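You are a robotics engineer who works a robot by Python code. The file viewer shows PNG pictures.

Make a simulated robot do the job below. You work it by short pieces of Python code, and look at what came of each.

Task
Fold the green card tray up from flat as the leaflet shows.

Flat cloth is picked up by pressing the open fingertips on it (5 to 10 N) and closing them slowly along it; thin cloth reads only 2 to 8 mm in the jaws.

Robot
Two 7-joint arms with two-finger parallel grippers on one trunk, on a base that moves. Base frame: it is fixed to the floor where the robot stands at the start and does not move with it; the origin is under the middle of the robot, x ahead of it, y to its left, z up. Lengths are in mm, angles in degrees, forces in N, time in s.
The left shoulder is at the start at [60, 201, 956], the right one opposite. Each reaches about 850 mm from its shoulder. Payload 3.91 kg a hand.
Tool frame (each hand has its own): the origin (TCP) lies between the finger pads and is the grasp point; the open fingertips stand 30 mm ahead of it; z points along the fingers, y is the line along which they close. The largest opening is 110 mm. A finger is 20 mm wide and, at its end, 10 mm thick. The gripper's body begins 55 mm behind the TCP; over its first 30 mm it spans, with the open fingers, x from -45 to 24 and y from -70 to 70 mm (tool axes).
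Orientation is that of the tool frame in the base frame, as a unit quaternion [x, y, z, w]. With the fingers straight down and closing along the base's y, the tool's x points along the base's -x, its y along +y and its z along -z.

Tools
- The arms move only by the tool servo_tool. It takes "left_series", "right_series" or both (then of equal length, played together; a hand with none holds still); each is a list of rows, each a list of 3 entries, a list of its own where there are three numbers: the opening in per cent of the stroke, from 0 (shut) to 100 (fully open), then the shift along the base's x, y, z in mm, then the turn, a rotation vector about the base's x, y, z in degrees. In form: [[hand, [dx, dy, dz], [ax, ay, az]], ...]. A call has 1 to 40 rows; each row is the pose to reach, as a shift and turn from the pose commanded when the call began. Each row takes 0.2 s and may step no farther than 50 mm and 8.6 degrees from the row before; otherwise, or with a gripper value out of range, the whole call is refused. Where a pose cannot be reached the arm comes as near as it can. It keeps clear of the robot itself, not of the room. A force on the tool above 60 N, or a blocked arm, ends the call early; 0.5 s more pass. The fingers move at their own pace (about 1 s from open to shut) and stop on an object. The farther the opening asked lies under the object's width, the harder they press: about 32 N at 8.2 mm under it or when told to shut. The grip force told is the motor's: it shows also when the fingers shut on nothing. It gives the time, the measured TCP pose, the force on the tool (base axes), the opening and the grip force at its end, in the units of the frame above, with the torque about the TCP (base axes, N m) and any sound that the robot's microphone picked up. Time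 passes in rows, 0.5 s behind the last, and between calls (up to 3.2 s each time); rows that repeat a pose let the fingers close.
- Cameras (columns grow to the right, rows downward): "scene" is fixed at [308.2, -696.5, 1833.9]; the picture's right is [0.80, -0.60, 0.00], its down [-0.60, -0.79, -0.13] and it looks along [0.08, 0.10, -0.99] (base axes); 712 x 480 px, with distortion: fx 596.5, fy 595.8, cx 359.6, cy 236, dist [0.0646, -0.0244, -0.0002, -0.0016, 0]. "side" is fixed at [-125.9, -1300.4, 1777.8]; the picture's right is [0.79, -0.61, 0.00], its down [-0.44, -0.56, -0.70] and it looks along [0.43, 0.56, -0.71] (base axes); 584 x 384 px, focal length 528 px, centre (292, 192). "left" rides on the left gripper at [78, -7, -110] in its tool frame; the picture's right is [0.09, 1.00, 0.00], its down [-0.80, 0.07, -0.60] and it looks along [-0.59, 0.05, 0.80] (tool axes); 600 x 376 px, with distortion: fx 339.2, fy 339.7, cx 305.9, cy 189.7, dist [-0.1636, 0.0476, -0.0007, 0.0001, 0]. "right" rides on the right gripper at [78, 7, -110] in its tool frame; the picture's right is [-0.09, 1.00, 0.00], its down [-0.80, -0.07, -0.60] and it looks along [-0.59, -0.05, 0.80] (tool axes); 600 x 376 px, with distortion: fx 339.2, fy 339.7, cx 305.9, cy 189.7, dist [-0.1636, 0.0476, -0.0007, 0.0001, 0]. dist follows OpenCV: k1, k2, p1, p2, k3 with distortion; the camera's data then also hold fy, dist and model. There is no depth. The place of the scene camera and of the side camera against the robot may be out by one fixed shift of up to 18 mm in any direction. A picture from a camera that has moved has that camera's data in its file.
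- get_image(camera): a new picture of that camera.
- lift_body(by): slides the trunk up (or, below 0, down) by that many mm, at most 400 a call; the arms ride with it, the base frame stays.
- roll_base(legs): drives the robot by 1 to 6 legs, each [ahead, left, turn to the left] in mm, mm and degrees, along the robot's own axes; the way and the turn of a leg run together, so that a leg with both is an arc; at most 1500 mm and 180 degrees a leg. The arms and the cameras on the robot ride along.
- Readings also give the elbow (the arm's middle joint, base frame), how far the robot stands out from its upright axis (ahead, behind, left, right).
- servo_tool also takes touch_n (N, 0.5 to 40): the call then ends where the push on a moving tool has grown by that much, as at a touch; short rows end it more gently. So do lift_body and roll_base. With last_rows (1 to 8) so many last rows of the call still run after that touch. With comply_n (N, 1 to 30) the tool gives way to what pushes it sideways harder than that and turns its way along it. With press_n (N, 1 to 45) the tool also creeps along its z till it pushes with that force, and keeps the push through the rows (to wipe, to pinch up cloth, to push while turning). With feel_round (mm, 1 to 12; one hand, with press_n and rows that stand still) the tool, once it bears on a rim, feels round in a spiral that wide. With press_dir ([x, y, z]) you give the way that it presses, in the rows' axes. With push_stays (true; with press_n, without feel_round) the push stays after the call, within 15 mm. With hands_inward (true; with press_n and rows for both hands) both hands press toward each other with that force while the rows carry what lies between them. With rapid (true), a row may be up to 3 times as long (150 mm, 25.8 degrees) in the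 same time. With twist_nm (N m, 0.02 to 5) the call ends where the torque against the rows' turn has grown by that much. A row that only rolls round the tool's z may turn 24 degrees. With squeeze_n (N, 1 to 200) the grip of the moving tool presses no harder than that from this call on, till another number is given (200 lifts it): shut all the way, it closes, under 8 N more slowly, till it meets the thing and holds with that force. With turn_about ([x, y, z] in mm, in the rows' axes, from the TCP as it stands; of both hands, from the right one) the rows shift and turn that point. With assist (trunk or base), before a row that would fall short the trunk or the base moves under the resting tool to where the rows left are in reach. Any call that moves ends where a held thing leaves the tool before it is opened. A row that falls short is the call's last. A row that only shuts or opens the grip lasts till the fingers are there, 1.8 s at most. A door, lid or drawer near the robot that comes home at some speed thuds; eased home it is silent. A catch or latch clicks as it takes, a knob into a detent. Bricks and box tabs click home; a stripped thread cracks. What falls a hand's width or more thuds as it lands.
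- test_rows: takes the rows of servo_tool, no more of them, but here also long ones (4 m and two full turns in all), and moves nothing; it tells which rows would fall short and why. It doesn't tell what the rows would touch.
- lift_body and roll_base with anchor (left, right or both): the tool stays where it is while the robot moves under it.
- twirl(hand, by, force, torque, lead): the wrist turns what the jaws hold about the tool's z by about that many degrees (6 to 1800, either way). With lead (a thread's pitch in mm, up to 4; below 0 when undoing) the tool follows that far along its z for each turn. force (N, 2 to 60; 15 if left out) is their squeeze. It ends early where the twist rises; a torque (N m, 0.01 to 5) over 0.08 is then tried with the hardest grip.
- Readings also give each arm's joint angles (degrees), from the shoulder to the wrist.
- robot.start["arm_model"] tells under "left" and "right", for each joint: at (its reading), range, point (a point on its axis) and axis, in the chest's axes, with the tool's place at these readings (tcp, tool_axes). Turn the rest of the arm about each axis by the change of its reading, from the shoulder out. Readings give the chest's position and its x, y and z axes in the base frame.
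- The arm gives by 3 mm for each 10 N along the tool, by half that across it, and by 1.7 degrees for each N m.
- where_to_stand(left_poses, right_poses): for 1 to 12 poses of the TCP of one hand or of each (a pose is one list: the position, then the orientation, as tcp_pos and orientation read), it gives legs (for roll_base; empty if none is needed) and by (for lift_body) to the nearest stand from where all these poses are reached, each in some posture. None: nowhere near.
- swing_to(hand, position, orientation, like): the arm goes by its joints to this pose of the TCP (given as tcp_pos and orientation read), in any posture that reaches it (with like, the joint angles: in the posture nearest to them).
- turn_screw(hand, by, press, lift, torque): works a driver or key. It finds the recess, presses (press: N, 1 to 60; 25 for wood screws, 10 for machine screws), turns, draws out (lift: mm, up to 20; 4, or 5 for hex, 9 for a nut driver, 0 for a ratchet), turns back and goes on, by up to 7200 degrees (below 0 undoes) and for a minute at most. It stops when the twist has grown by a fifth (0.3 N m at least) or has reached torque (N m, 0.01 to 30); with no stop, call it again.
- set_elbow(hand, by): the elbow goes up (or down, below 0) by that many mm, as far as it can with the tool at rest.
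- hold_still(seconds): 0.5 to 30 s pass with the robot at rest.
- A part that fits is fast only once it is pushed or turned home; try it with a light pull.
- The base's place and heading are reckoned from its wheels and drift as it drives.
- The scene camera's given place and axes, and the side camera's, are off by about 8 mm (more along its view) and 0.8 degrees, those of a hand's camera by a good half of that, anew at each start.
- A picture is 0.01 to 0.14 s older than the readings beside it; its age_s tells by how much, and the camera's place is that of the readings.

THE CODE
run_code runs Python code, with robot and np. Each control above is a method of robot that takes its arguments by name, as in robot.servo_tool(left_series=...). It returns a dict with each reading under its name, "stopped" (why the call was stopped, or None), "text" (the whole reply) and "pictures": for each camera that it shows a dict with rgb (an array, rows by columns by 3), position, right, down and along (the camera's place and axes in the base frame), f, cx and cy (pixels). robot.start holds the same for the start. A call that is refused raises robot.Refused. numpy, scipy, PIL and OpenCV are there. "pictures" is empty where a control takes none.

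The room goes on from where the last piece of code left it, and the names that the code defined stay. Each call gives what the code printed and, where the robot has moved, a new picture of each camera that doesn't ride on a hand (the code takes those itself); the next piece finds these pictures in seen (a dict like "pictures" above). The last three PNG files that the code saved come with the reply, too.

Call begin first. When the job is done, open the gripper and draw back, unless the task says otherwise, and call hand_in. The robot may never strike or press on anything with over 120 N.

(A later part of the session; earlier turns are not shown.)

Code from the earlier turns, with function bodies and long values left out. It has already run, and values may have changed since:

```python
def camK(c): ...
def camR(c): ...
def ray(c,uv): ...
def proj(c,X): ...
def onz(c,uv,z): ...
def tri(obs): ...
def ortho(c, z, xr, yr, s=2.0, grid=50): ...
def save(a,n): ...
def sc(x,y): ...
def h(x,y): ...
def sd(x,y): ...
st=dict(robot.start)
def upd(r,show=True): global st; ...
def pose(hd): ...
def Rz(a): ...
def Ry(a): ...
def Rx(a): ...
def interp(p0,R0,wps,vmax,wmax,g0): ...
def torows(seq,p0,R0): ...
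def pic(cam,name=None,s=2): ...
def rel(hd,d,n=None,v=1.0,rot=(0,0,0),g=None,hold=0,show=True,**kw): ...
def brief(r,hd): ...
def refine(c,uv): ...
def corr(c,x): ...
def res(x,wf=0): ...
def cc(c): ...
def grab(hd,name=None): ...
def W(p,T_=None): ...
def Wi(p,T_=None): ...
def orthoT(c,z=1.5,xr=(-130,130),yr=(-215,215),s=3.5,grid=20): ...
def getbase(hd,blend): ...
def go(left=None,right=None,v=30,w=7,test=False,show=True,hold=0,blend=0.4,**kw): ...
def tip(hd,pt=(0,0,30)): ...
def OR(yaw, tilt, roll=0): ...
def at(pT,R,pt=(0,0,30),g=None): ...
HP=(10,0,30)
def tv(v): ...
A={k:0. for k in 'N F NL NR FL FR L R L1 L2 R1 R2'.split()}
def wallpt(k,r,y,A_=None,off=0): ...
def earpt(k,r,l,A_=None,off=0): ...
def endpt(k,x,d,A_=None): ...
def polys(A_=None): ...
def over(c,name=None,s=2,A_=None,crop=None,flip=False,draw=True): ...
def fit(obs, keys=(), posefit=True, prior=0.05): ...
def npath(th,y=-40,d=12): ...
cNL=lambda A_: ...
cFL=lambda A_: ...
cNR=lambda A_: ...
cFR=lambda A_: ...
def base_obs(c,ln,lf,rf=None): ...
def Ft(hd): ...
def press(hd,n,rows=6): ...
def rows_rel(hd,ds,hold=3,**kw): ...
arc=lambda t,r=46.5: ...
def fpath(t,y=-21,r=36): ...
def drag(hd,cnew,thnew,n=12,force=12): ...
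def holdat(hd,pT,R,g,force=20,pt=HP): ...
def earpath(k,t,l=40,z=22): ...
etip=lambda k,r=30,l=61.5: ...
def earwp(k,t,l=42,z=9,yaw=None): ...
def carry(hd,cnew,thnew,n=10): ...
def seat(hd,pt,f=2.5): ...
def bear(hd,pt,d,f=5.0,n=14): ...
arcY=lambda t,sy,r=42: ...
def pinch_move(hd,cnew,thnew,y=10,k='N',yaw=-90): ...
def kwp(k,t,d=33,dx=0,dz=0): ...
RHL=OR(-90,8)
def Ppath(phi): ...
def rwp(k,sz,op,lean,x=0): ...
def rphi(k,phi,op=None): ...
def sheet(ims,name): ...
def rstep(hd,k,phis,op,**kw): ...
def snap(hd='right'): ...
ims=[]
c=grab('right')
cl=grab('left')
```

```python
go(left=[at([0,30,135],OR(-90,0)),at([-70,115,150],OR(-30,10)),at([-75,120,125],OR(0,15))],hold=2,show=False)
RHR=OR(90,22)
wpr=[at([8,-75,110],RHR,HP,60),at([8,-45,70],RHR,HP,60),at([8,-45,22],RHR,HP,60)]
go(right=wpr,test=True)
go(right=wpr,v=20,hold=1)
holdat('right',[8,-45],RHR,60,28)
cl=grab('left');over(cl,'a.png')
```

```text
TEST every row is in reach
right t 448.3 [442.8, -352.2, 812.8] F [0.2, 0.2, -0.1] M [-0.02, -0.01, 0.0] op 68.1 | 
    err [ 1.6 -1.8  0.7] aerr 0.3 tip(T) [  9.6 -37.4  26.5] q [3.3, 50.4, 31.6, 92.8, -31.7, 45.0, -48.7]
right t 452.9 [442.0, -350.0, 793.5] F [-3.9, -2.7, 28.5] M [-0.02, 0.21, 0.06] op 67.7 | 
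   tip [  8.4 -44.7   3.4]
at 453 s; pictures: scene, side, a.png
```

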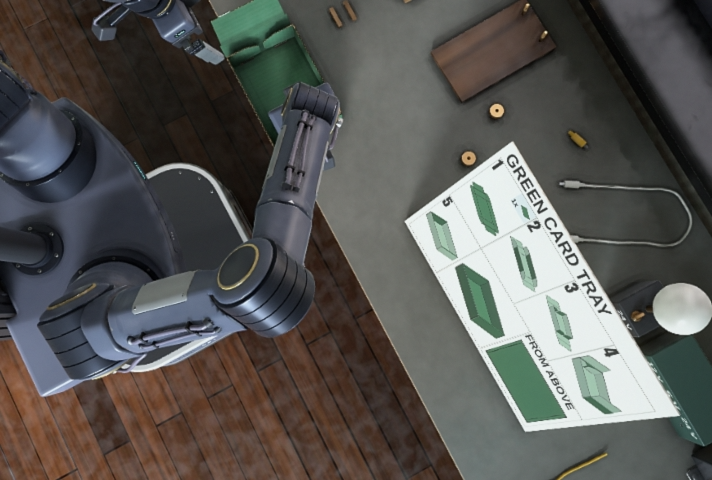

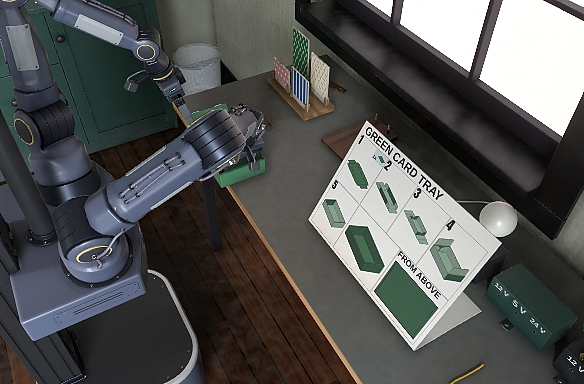

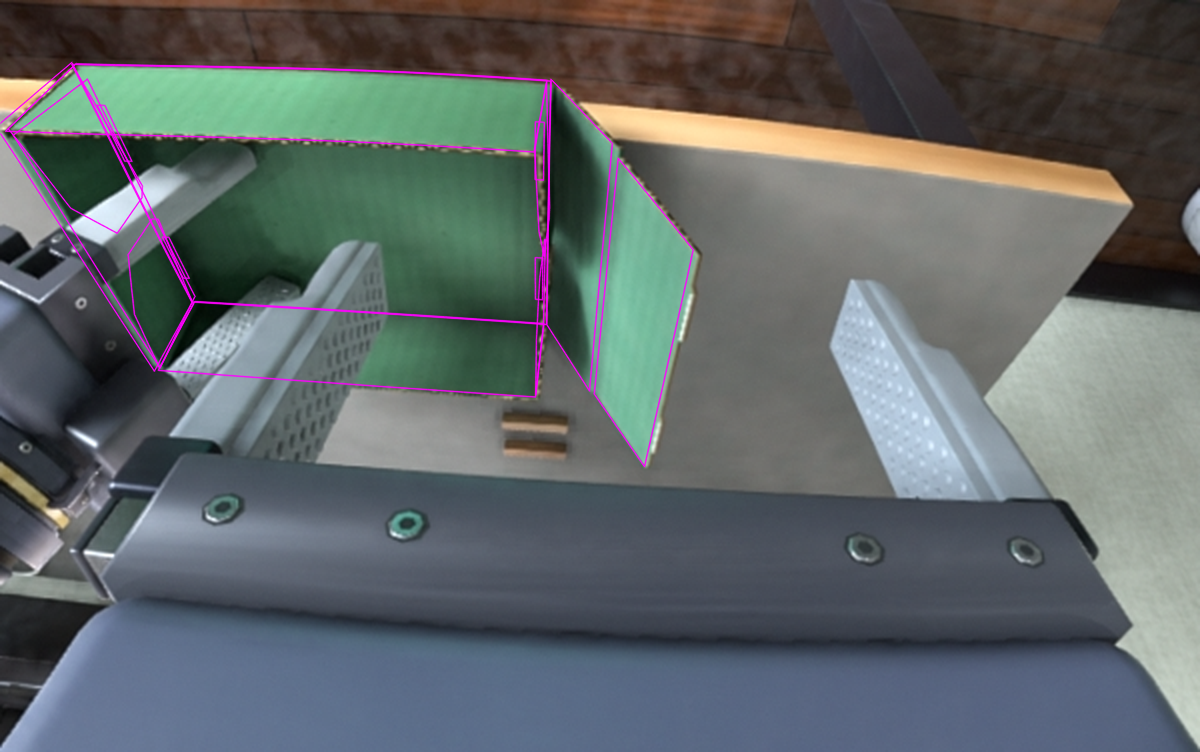

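```python
fit([(cl,(553,82),(-66.5,95,1)),(cl,(540,155),cNL),(cl,(541,398),cFL),(cl,(700,254),lambda A_:endpt('L',-60.5,98,A_)),(cl,(647,466),lambda A_:endpt('L',60.5,98,A_)),(cl,(74,64),(-66.5,-95,1))],['L','N','F'],prior=0.01)
k='L'
app=[rwp(k,[-75,125],42,8),rwp(k,[-72,72],42,8)]
pa=[rwp(k,[-55,73],42,8),rwp(k,[-35,78],42,8),rwp(k,[-18,81],42,8)]
w0=[at([-70,175,135],OR(0,10),g=38)]
r=go(left=w0+app+pa+[rphi(k,p) for p in range(0,121,10)]+[rphi(k,150,24),rphi(k,180,6)],test=True)
assert 'every row' in r['text']
go(left=w0+app[:1],hold=1,show=False,squeeze_n=200)
go(left=app[1:],v=15,hold=2)
ims=[over(grab('left'),s=1,draw=False,flip=True)]
for seg,phi in ((pa+[rphi(k,0)],0),([rphi(k,p) for p in range(10,51,10)],50),([rphi(k,p) for p in range(60,91,5)],90)):
    go(left=seg,v=4,hold=3,blend=0); A['L']=90;A['L1']=A['L2']=phi/2
    c=grab('left'); ims.append(over(c,s=1,draw=False,flip=True))
    if np.linalg.norm(Ft('left'))>12: break
sheet(ims,'a.png'); over(c,'b.png')
```

```text
shift [0.9 1.6] dth -0.12 {'L': np.float64(59.7), 'N': np.float64(92.1), 'F': np.float64(89.0)} res [ 1.  -0.  -0.6 -0.  -1.5  0.  -0.4 -0.8  0.5  0.7  1.1 -0. ]
T {'c': array([ 441.8, -301.2,  758.5]), 'th': np.float64(-8.695937411501099)}
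TEST every row is in reach
left t 455.9 [471.2, -112.0, 857.1] F [0.0, 0.7, -0.6] M [0.01, -0.03, 0.0] op 41.6 | 
    err [ 0.5 -0.5 -1.9] aerr 0.2 tip(T) [  0.6 187.3  68.9] q [-24.4, 34.9, -41.5, 94.4, 12.6, 56.1, -18.2]
left t 460.2 [461.0, -172.9, 869.8] F [0.4, 1.0, -0.3] M [0.01, -0.01, 0.02] op 41.1 | 
    err [-0.4 -1.   0.8] aerr 0.3 tip(T) [ -0.3 125.6  81.6] q [-32.3, 35.4, -40.6, 95.5, 12.1, 56.1, -9.5]
left t 462.9 [457.1, -202.5, 862.5] F [0.5, 1.2, 0.3] M [0.07, 0.0, -0.03] op 41.2 | 
    err [ 0.2 -0.1 -0. ] aerr 0.3 tip(T) [ 0.3 95.7 74.3] q [-35.8, 37.9, -40.8, 95.8, 14.1, 54.8, -7.1]
left t 465.9 [454.1, -218.4, 837.2] F [-0.3, 0.0, 1.9] M [0.01, -0.01, -0.04] op 41.6 | 
    err [-0.3 -1.1 -2.2] aerr 0.2 tip(T) [-0.3 79.5 49. ] q [-35.2, 40.9, -38.9, 96.9, 15.8, 51.0, -6.8]
at 466 s; pictures: scene, side, a.png, b.png
```

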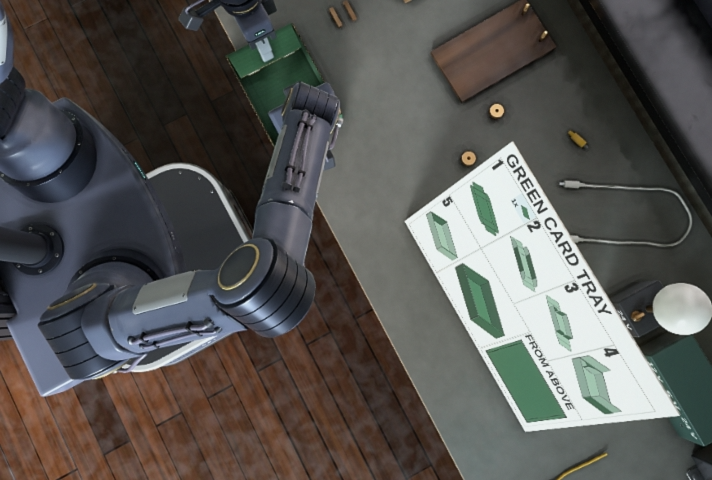

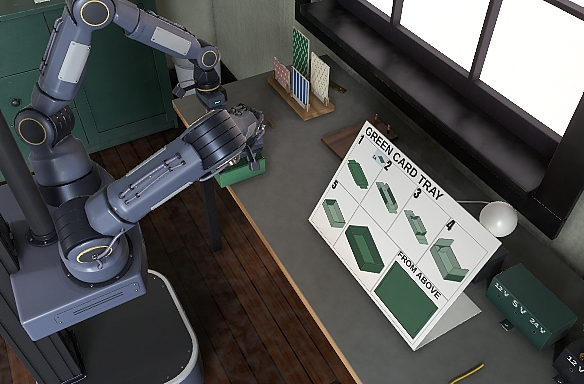

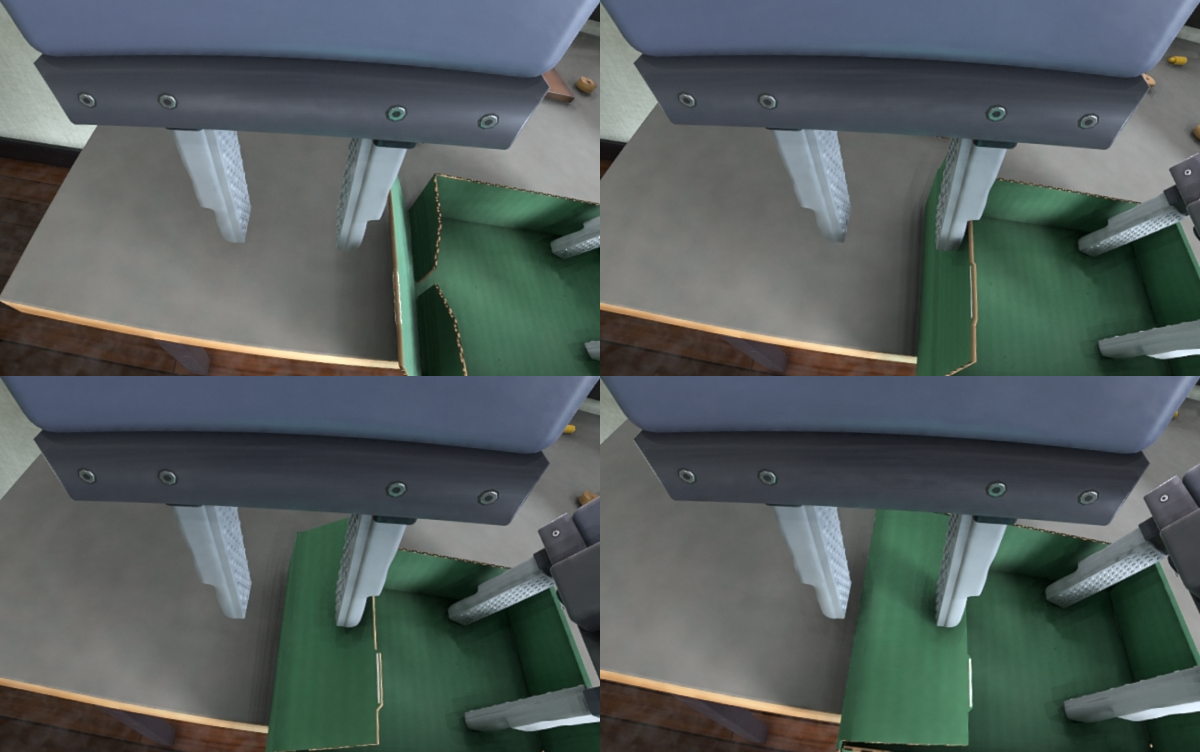

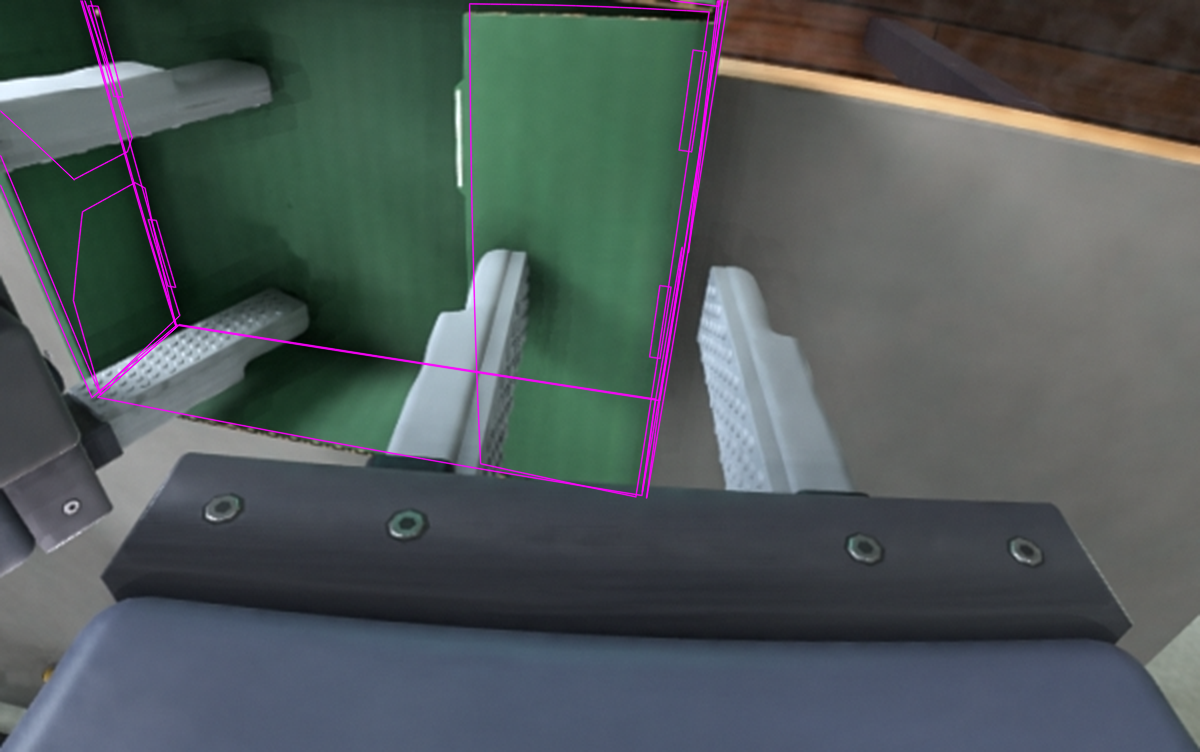

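```python
ims=[];ok=True
for phis,op in (([95,100,105,110],42),([115,120,125],38),([132,138],31.5),([145,150],25.5)):
    c=rstep('left',k,phis,op)
    if np.linalg.norm(Ft('left'))>10: ok=False;break
if ok:
    for s_,z_,op in((17.8,17.5,19),(11.6,17.8,12.5),(6.2,18.3,7)):
        go(left=[rwp(k,[s_,z_],op,0)],v=4,hold=4,blend=0)
        c=grab('left'); ims.append(over(c,s=1,draw=False,flip=True)); print('   grip',st['left_grip_force'])
        if np.linalg.norm(Ft('left'))>14: break
sheet(ims,'a.png'); over(c,'b.png',draw=False)
```

```text
left t 467.4 [453.7, -219.6, 829.1] F [-1.1, 0.0, 0.7] M [-0.03, 0.01, -0.03] op 41.6 | 
    err [-0.5 -1.5  1.2] aerr 0.3 tip(T) [-0.5 78.9 40.8] q [-35.1, 42.4, -38.7, 97.1, 15.6, 49.5, -6.4]
    grip 0.0 phi 110
left t 468.9 [455.0, -218.2, 818.9] F [0.7, -1.6, 1.3] M [-0.02, -0.02, 0.01] op 38.4 | 
    err [ 0.5  0.4 -1. ] aerr 0.2 tip(T) [ 0.5 81.7 30.5] q [-36.2, 44.2, -39.5, 97.1, 14.5, 48.6, -5.0]
    grip 0.4 phi 125
left t 469.9 [456.1, -218.5, 814.0] F [0.1, -1.5, 0.8] M [-0.06, 0.05, -0.02] op 31.9 | 
    err [1.7 0.  0.3] aerr 0.2 tip(T) [ 1.7 82.3 25.5] q [-36.7, 45.4, -39.9, 97.2, 13.9, 47.6, -4.2]
    grip 1.4 phi 138
left t 471.2 [456.0, -216.6, 807.4] F [-0.4, -1.4, 1.1] M [-0.04, 0.0, 0.0] op 26.0 | 
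    err [ 1.3  0.2 -1.5] aerr 0.1 tip(T) [ 1.3 85.1 18.9] q [-37.6, 46.6, -40.7, 97.2, 13.1, 47.1, -3.1]
    grip 0.8 phi 150
left t 472.3 [457.2, -216.1, 806.5] F [-0.4, -1.6, 0.7] M [-0.03, -0.01, 0.0] op 19.3 | 
    err [ 2.4 -0.3 -1.2] aerr 0.1 tip(T) [ 2.4 86.4 18. ] q [-38.2, 47.2, -41.2, 97.1, 12.5, 47.0, -2.4]
   grip 0.8
left t 473.4 [457.5, -213.6, 806.9] F [-2.6, -3.7, 1.2] M [-0.41, 0.06, -0.03] op 15.3 | 
    err [ 2.3 -0.7 -1.1] aerr 0.6 tip(T) [ 2.3 88.7 18.4] q [-37.5, 46.8, -40.9, 97.1, 12.6, 47.1, -3.1]
   grip 9.3
left t 474.5 [457.5, -210.9, 808.2] F [-0.9, -4.7, 3.3] M [-0.38, 0.09, -0.03] op 9.0 | 
    err [ 1.9 -0.7 -0.3] aerr 1.0 tip(T) [ 1.9 91.1 19.7] q [-37.1, 46.2, -40.9, 97.4, 12.6, 46.9, -3.7]
   grip 14.5
at 475 s; pictures: scene, side, a.png, b.png
```

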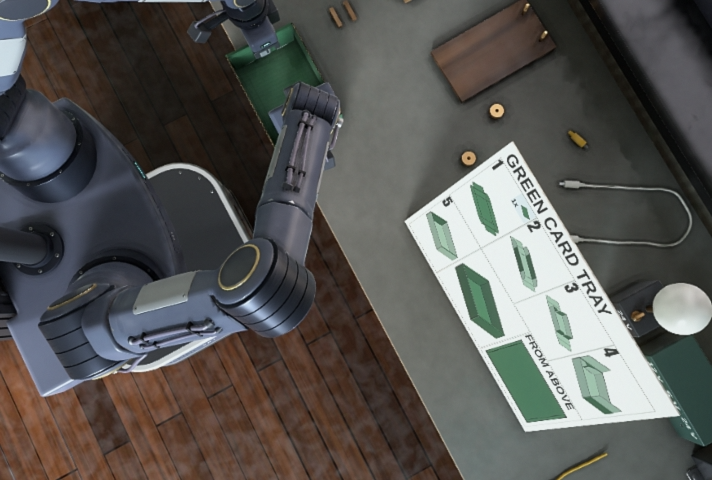

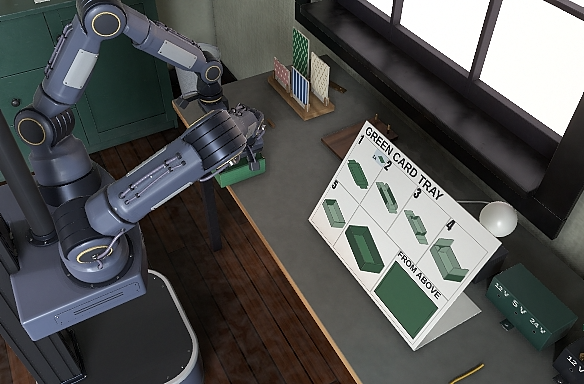

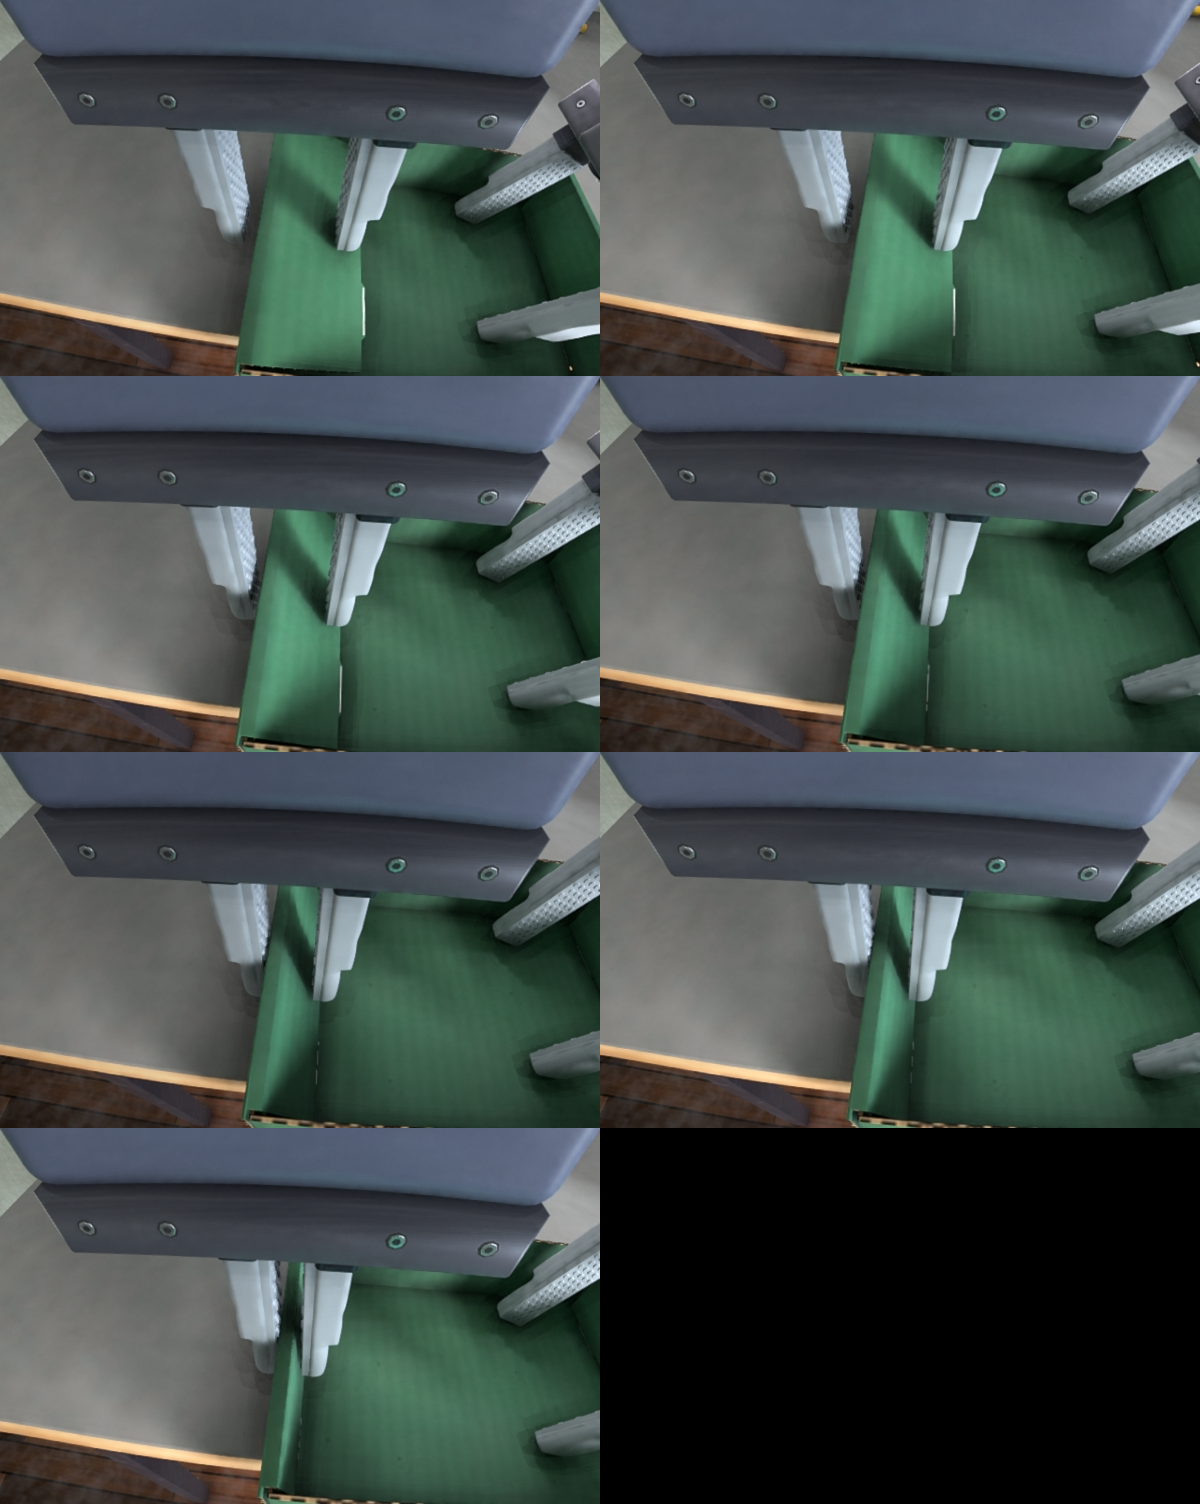

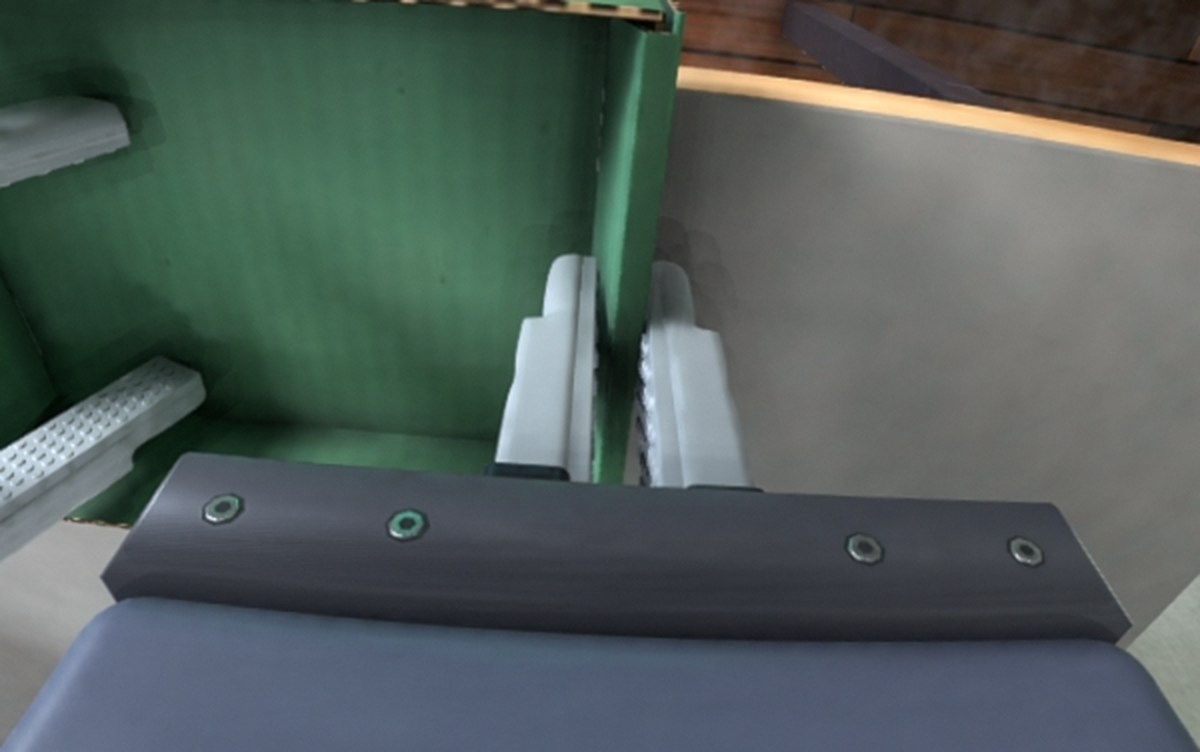

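```python
ims=[]
def snap(hd='left'):
    ims.append(over(grab(hd),s=4,draw=False,crop=(230,0,380,200))); print('    ',Wi(tip(hd)),'grip',st[hd+'_grip_force'],Ft(hd))
rel('left',[0,0,2.5],v=1.5,hold=3); snap()
rel('left',[0,0,0],n=1,g=0,hold=6,squeeze_n=12); snap()
sheet(ims,'a.png')
```

```text
left t 475.7 [457.2, -209.9, 808.5] F [0.0, -0.7, 0.5] M [0.01, -0.01, 0.03] op 14.9 | stopped in row 4 (left hand): the held thing left the tool; the commanded pose is now the measured one
     [ 1.3 92.5 20. ] grip 1.5 [ 0.1 -0.7  0.5]
left t 478.3 [457.5, -209.9, 808.6] F [-1.0, 0.0, 1.3] M [0.09, 0.2, 0.05] op 6.3 | 
     [ 1.6 92.5 20.1] grip 13.2 [-1.  -0.2  1.3]
at 478 s; pictures: scene, side, a.png
```

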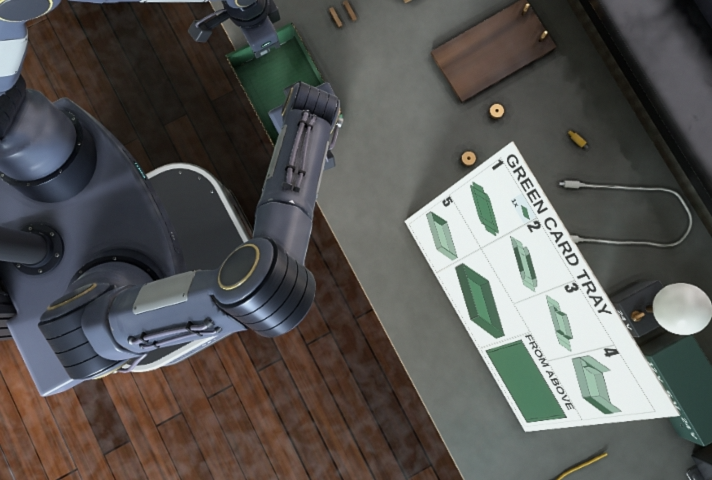

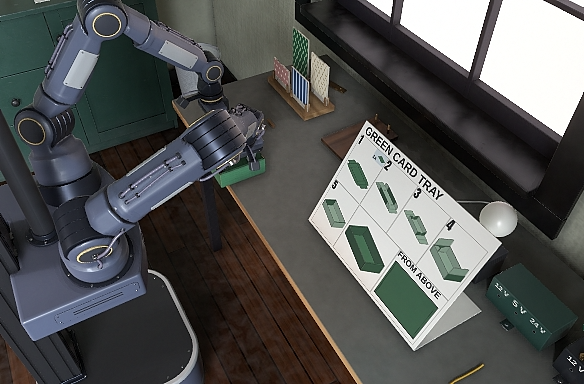

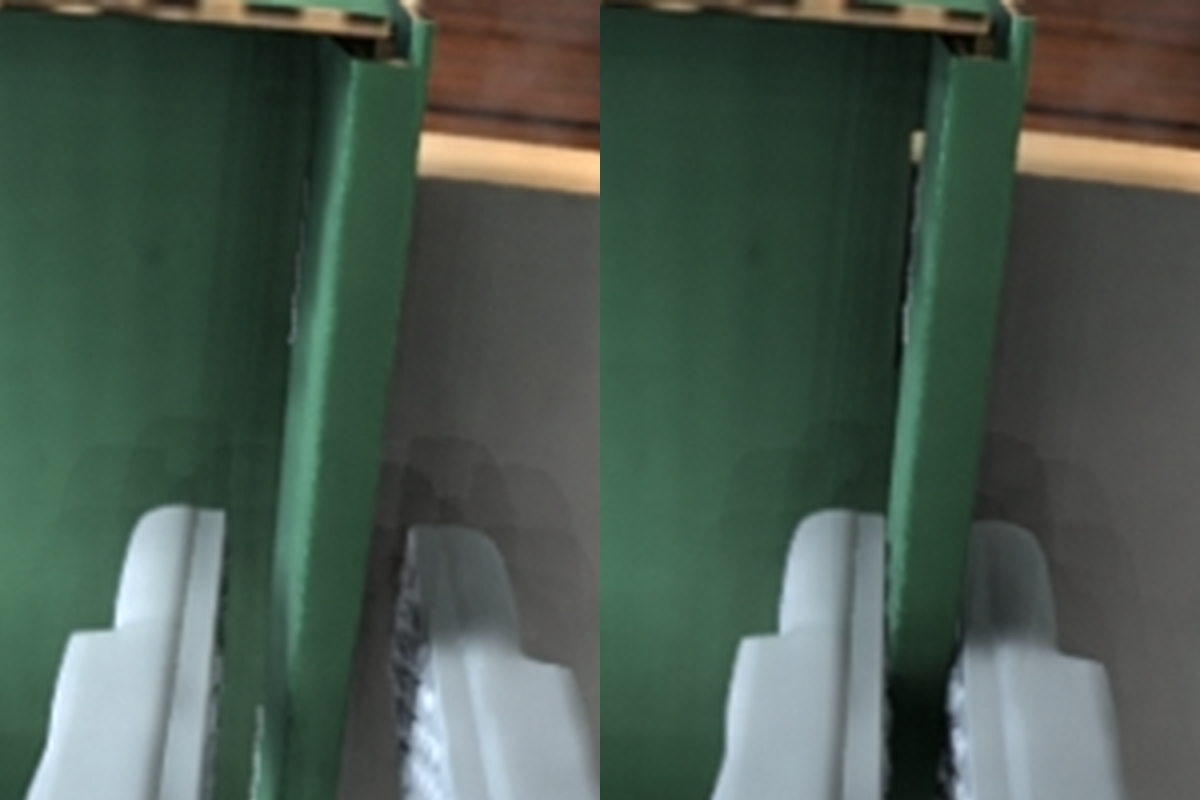

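```python
ims=[]
for i in range(5):
    r=rel('left',[0,0,-3.0],v=1.2,hold=3); snap()
    if 'click' in r['text'] or Ft('left')[2]>28 or Wi(tip('left'))[2]<9: break
sheet(ims[-2:],'a.png')
```

```text
left t 479.6 [457.5, -210.0, 808.5] F [-2.5, 2.1, 5.7] M [0.04, -0.09, -0.05] op 6.3 | 
     [ 1.6 92.4 20. ] grip 13.4 [-2.8  1.7  5.7]
left t 480.9 [457.9, -209.1, 807.9] F [-1.7, 0.7, 11.6] M [0.04, 0.05, -0.04] op 6.3 | 
     [ 1.9 93.3 19.4] grip 14.3 [-1.8  0.4 11.6]
left t 482.4 [458.3, -208.8, 804.5] F [-1.1, 3.0, 13.3] M [0.09, 0.01, -0.03] op 6.4 | heard: click, click
     [ 2.5 93.7 16. ] grip 11.9 [-1.5  2.8 13.3]
at 482 s; pictures: scene, side, a.png
```

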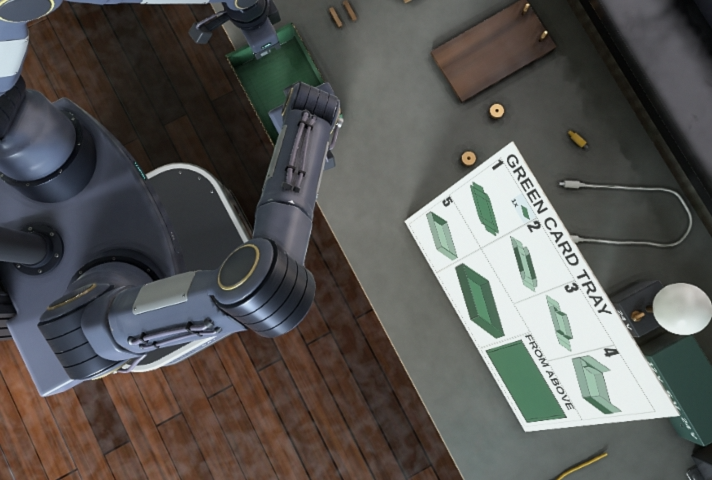

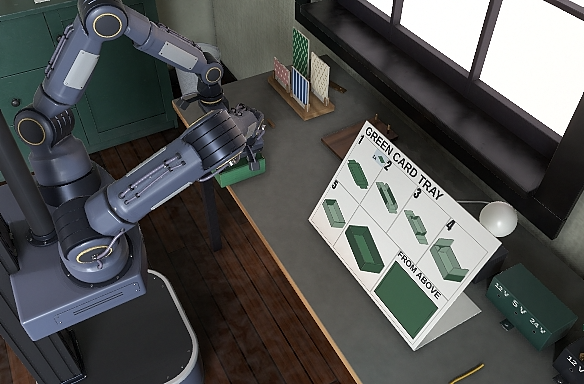

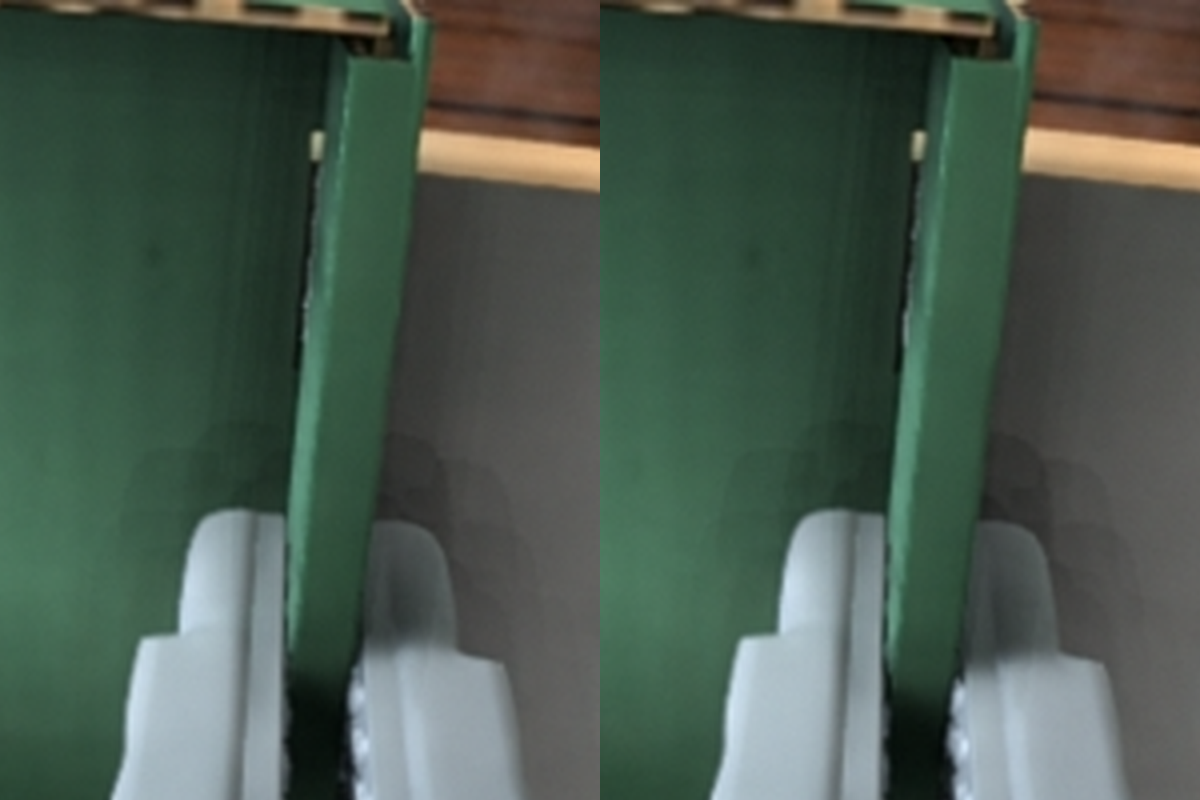

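```python
ims=[]
r=rel('left',[0,0,-4],v=1.2,hold=3); snap()
r=rel('left',[0,0,0],n=1,g=16/1.1,hold=4); snap()
r=rel('left',[0,0,0],n=1,g=40/1.1,hold=4,squeeze_n=200)
sheet(ims,'a.png')
c=grab('left');over(c,'b.png',draw=False)
```

```text
left t 483.9 [457.9, -209.1, 803.0] F [-0.9, 2.8, 12.4] M [0.07, 0.01, -0.01] op 6.4 | 
     [ 2.2 93.4 14.5] grip 12.2 [-1.3  2.6 12.4]
left t 486.4 [458.2, -209.1, 803.5] F [0.0, -0.7, 0.2] M [-0.02, 0.03, -0.02] op 15.8 | 
     [ 2.4 93.5 15. ] grip 0.0 [ 0.1 -0.7  0.2]
left t 487.9 [457.8, -208.7, 803.2] F [-0.1, -0.8, -0.6] M [0.02, 0.03, -0.02] op 40.2 |
at 488 s; pictures: scene, side, a.png, b.png
```

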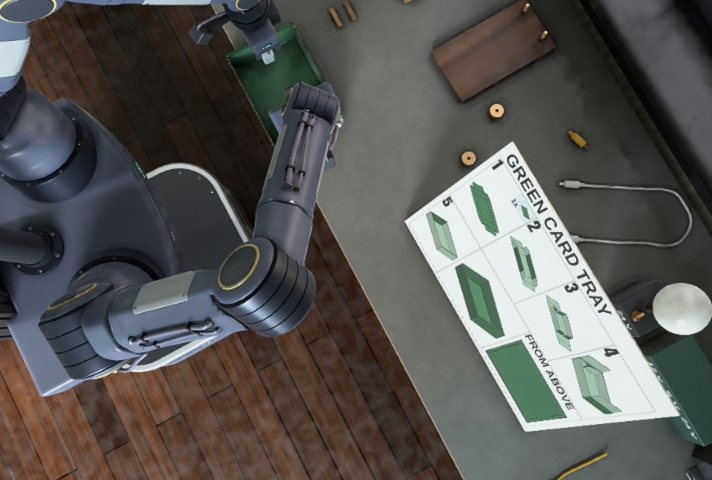

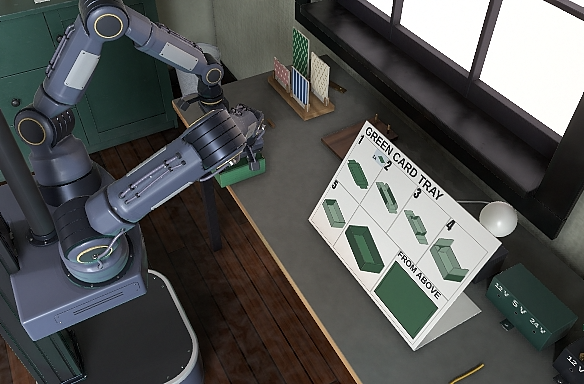

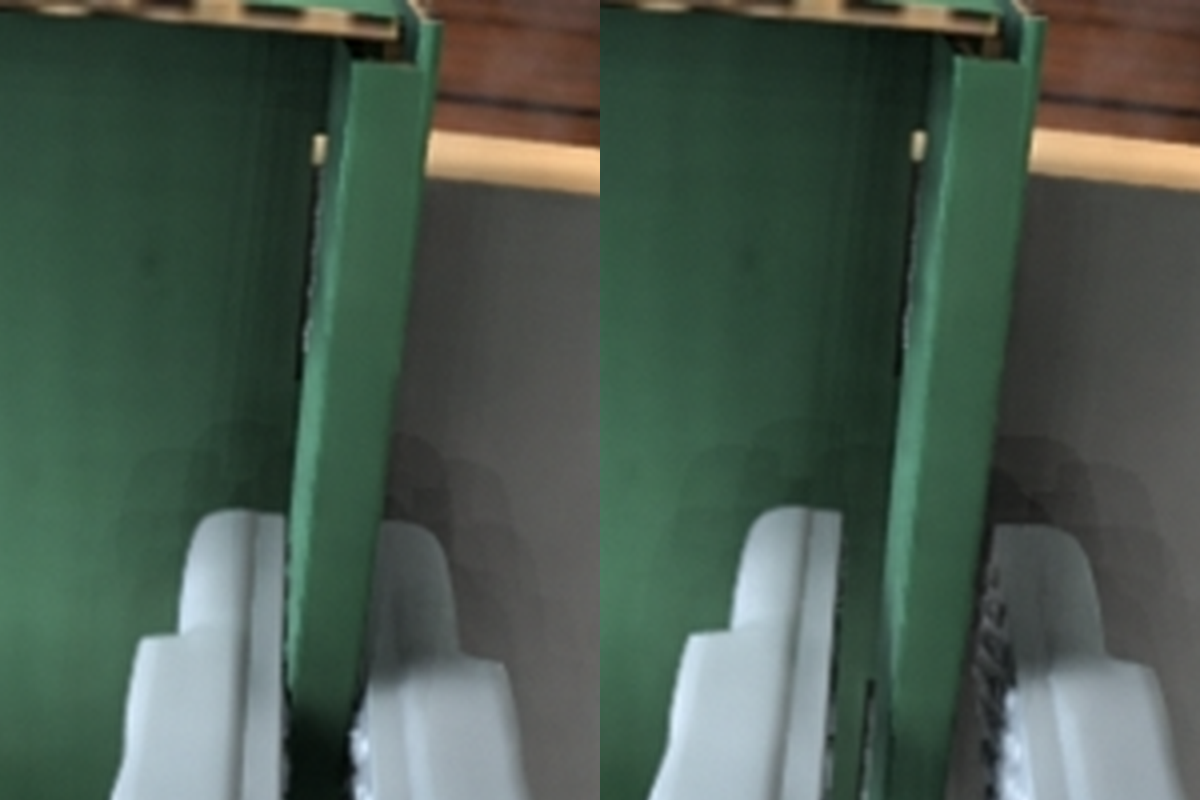

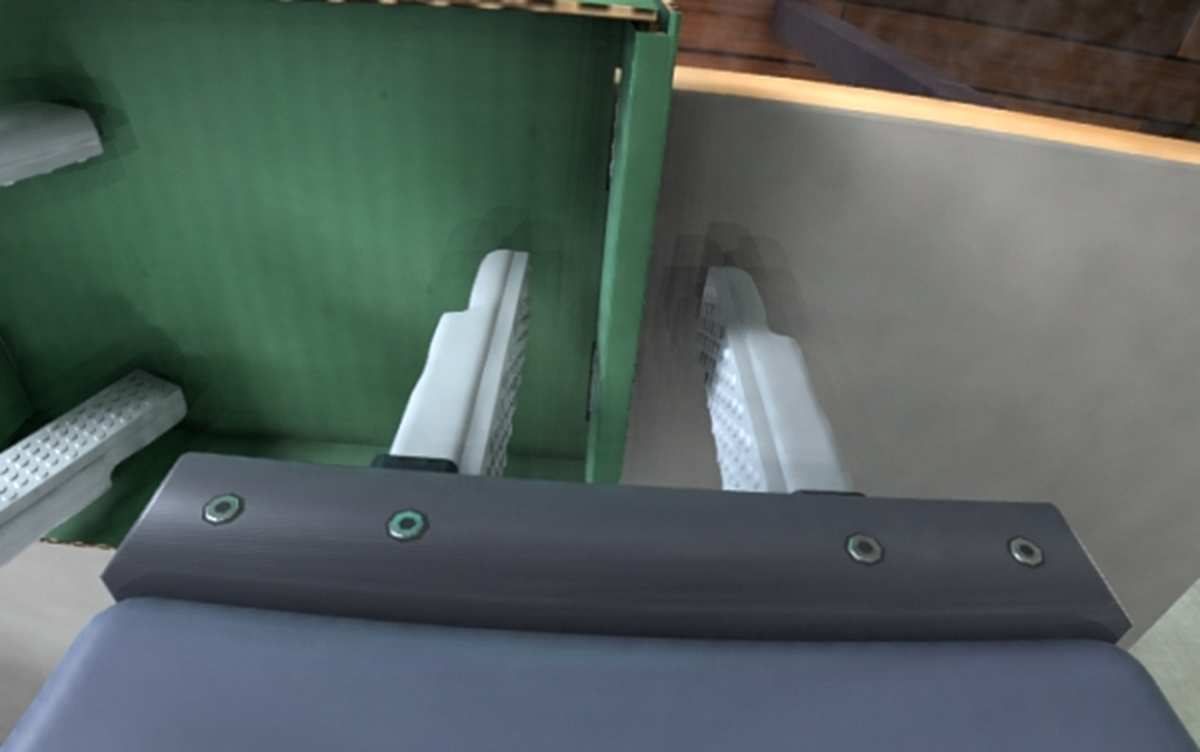

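```python
A['L1']=A['L2']=90
rel('left',[0,0,65],v=15,show=False)
go(left=[at([-20,130,120],OR(-45,0),g=100)],show=False)
rel('right',[0,0,10],v=8,show=False)
go(right=[at([8,-55,85],RHR,HP,60),at([0,-170,140],OR(60,10),g=100)],show=False)
# close look at the right end's tabs, camera above the middle of the tray
go(left=[at([0,-20,110],OR(-90,0),g=100),at([0,-62,62],OR(-90,0),g=100)],hold=3)
c=grab('left');over(c,'a.png',draw=False,s=4,crop=(150,60,470,240))
```

```text
left t 498.2 [430.6, -362.9, 852.2] F [-0.2, 0.6, 0.5] M [-0.01, 0.03, 0.0] op 110.3 | 
    err [-1.7 -0.7  1.7] aerr 0.3 tip(T) [ -1.7 -62.5  63.7] q [-41.1, 47.9, -18.9, 85.6, -4.9, 57.6, -60.5]
at 498 s; pictures: scene, side, a.png
```

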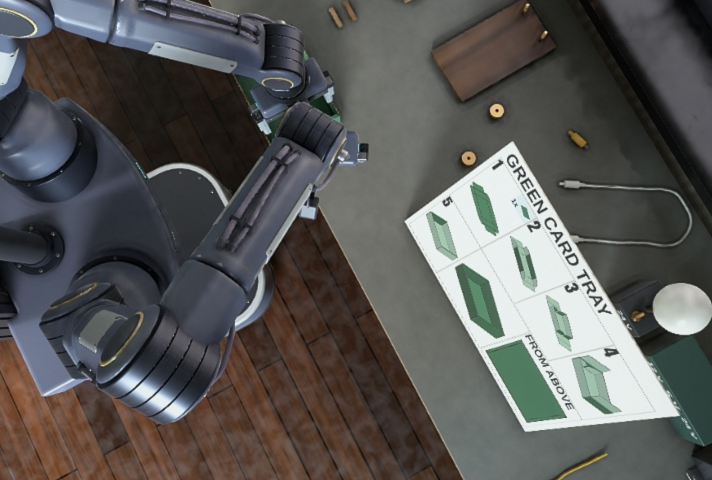

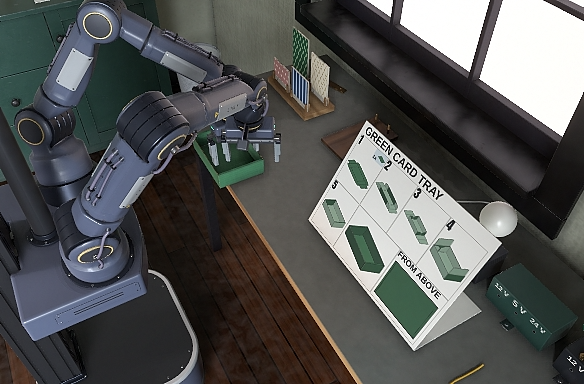

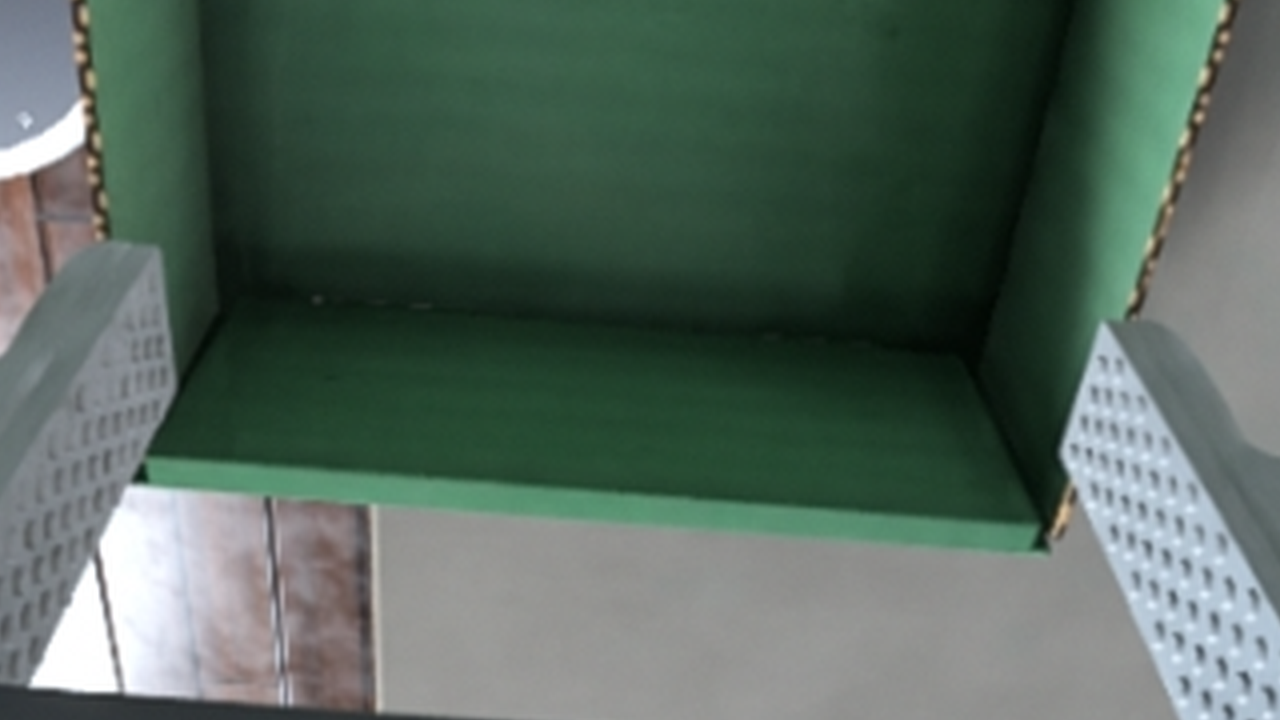

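```python
go(left=[at([0,40,120],OR(-90,0)),at([-20,150,130],OR(-45,0))],show=False)
k='R'
go(right=[rwp(k,[14,95],24,0)],hold=3,show=False)
go(right=[rwp(k,[14,22],24,0)],v=12,hold=2)
c=grab('right');over(c,'b.png',draw=False)
ims=[];snap('right')
r=rel('right',[0,0,0],n=1,g=0,hold=6,squeeze_n=12); snap('right')
for i in range(6):
    r=rel('right',[0,0,-3.0],v=1.2,hold=3)
    if Ft('right')[2]>28 or Wi(tip('right'))[2]<12: break
snap('right')
sheet(ims,'a.png')
```

```text
right t 506.7 [428.3, -395.7, 810.4] F [0.5, -0.3, 0.2] M [0.04, 0.02, 0.02] op 34.2 | 
    err [ 1.  -2.5 -1.8] aerr 0.3 tip(T) [  0.9 -95.3  21.9] q [-17.3, 46.4, 7.3, 91.6, -29.4, 54.1, 43.2]
     [  0.9 -95.3  21.9] grip 0.1 [ 0.5 -0.2  0.2]
right t 510.0 [428.3, -395.7, 810.5] F [0.6, -0.2, 3.3] M [0.01, -0.02, -0.04] op 6.0 | 
     [  0.8 -95.5  22. ] grip 14.0 [ 0.6 -0.1  3.3]
right t 511.3 [428.4, -395.4, 810.5] F [-0.7, -2.1, 8.4] M [-0.11, 0.01, 0.0] op 6.0 | 
right t 512.6 [428.1, -394.9, 810.7] F [1.1, -2.3, 14.9] M [-0.13, 0.02, -0.04] op 6.1 | heard: click, click, click, click
right t 513.9 [428.1, -394.1, 807.8] F [-1.3, -0.5, 12.8] M [-0.02, 0.01, 0.0] op 6.4 | heard: click, click
right t 515.2 [427.7, -394.1, 804.9] F [0.7, 0.5, 12.0] M [0.04, -0.03, 0.04] op 6.3 | 
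right t 516.5 [427.9, -394.3, 801.4] F [0.0, 0.1, 12.4] M [-0.02, -0.02, 0.0] op 6.3 | 
right t 517.8 [428.9, -393.8, 798.6] F [-0.5, -0.3, 12.6] M [-0.03, 0.02, -0.03] op 6.3 | 
     [  1.5 -93.3  10.1] grip 11.3 [-0.4 -0.4 12.6]
at 518 s; pictures: scene, side, b.png, a.png
```

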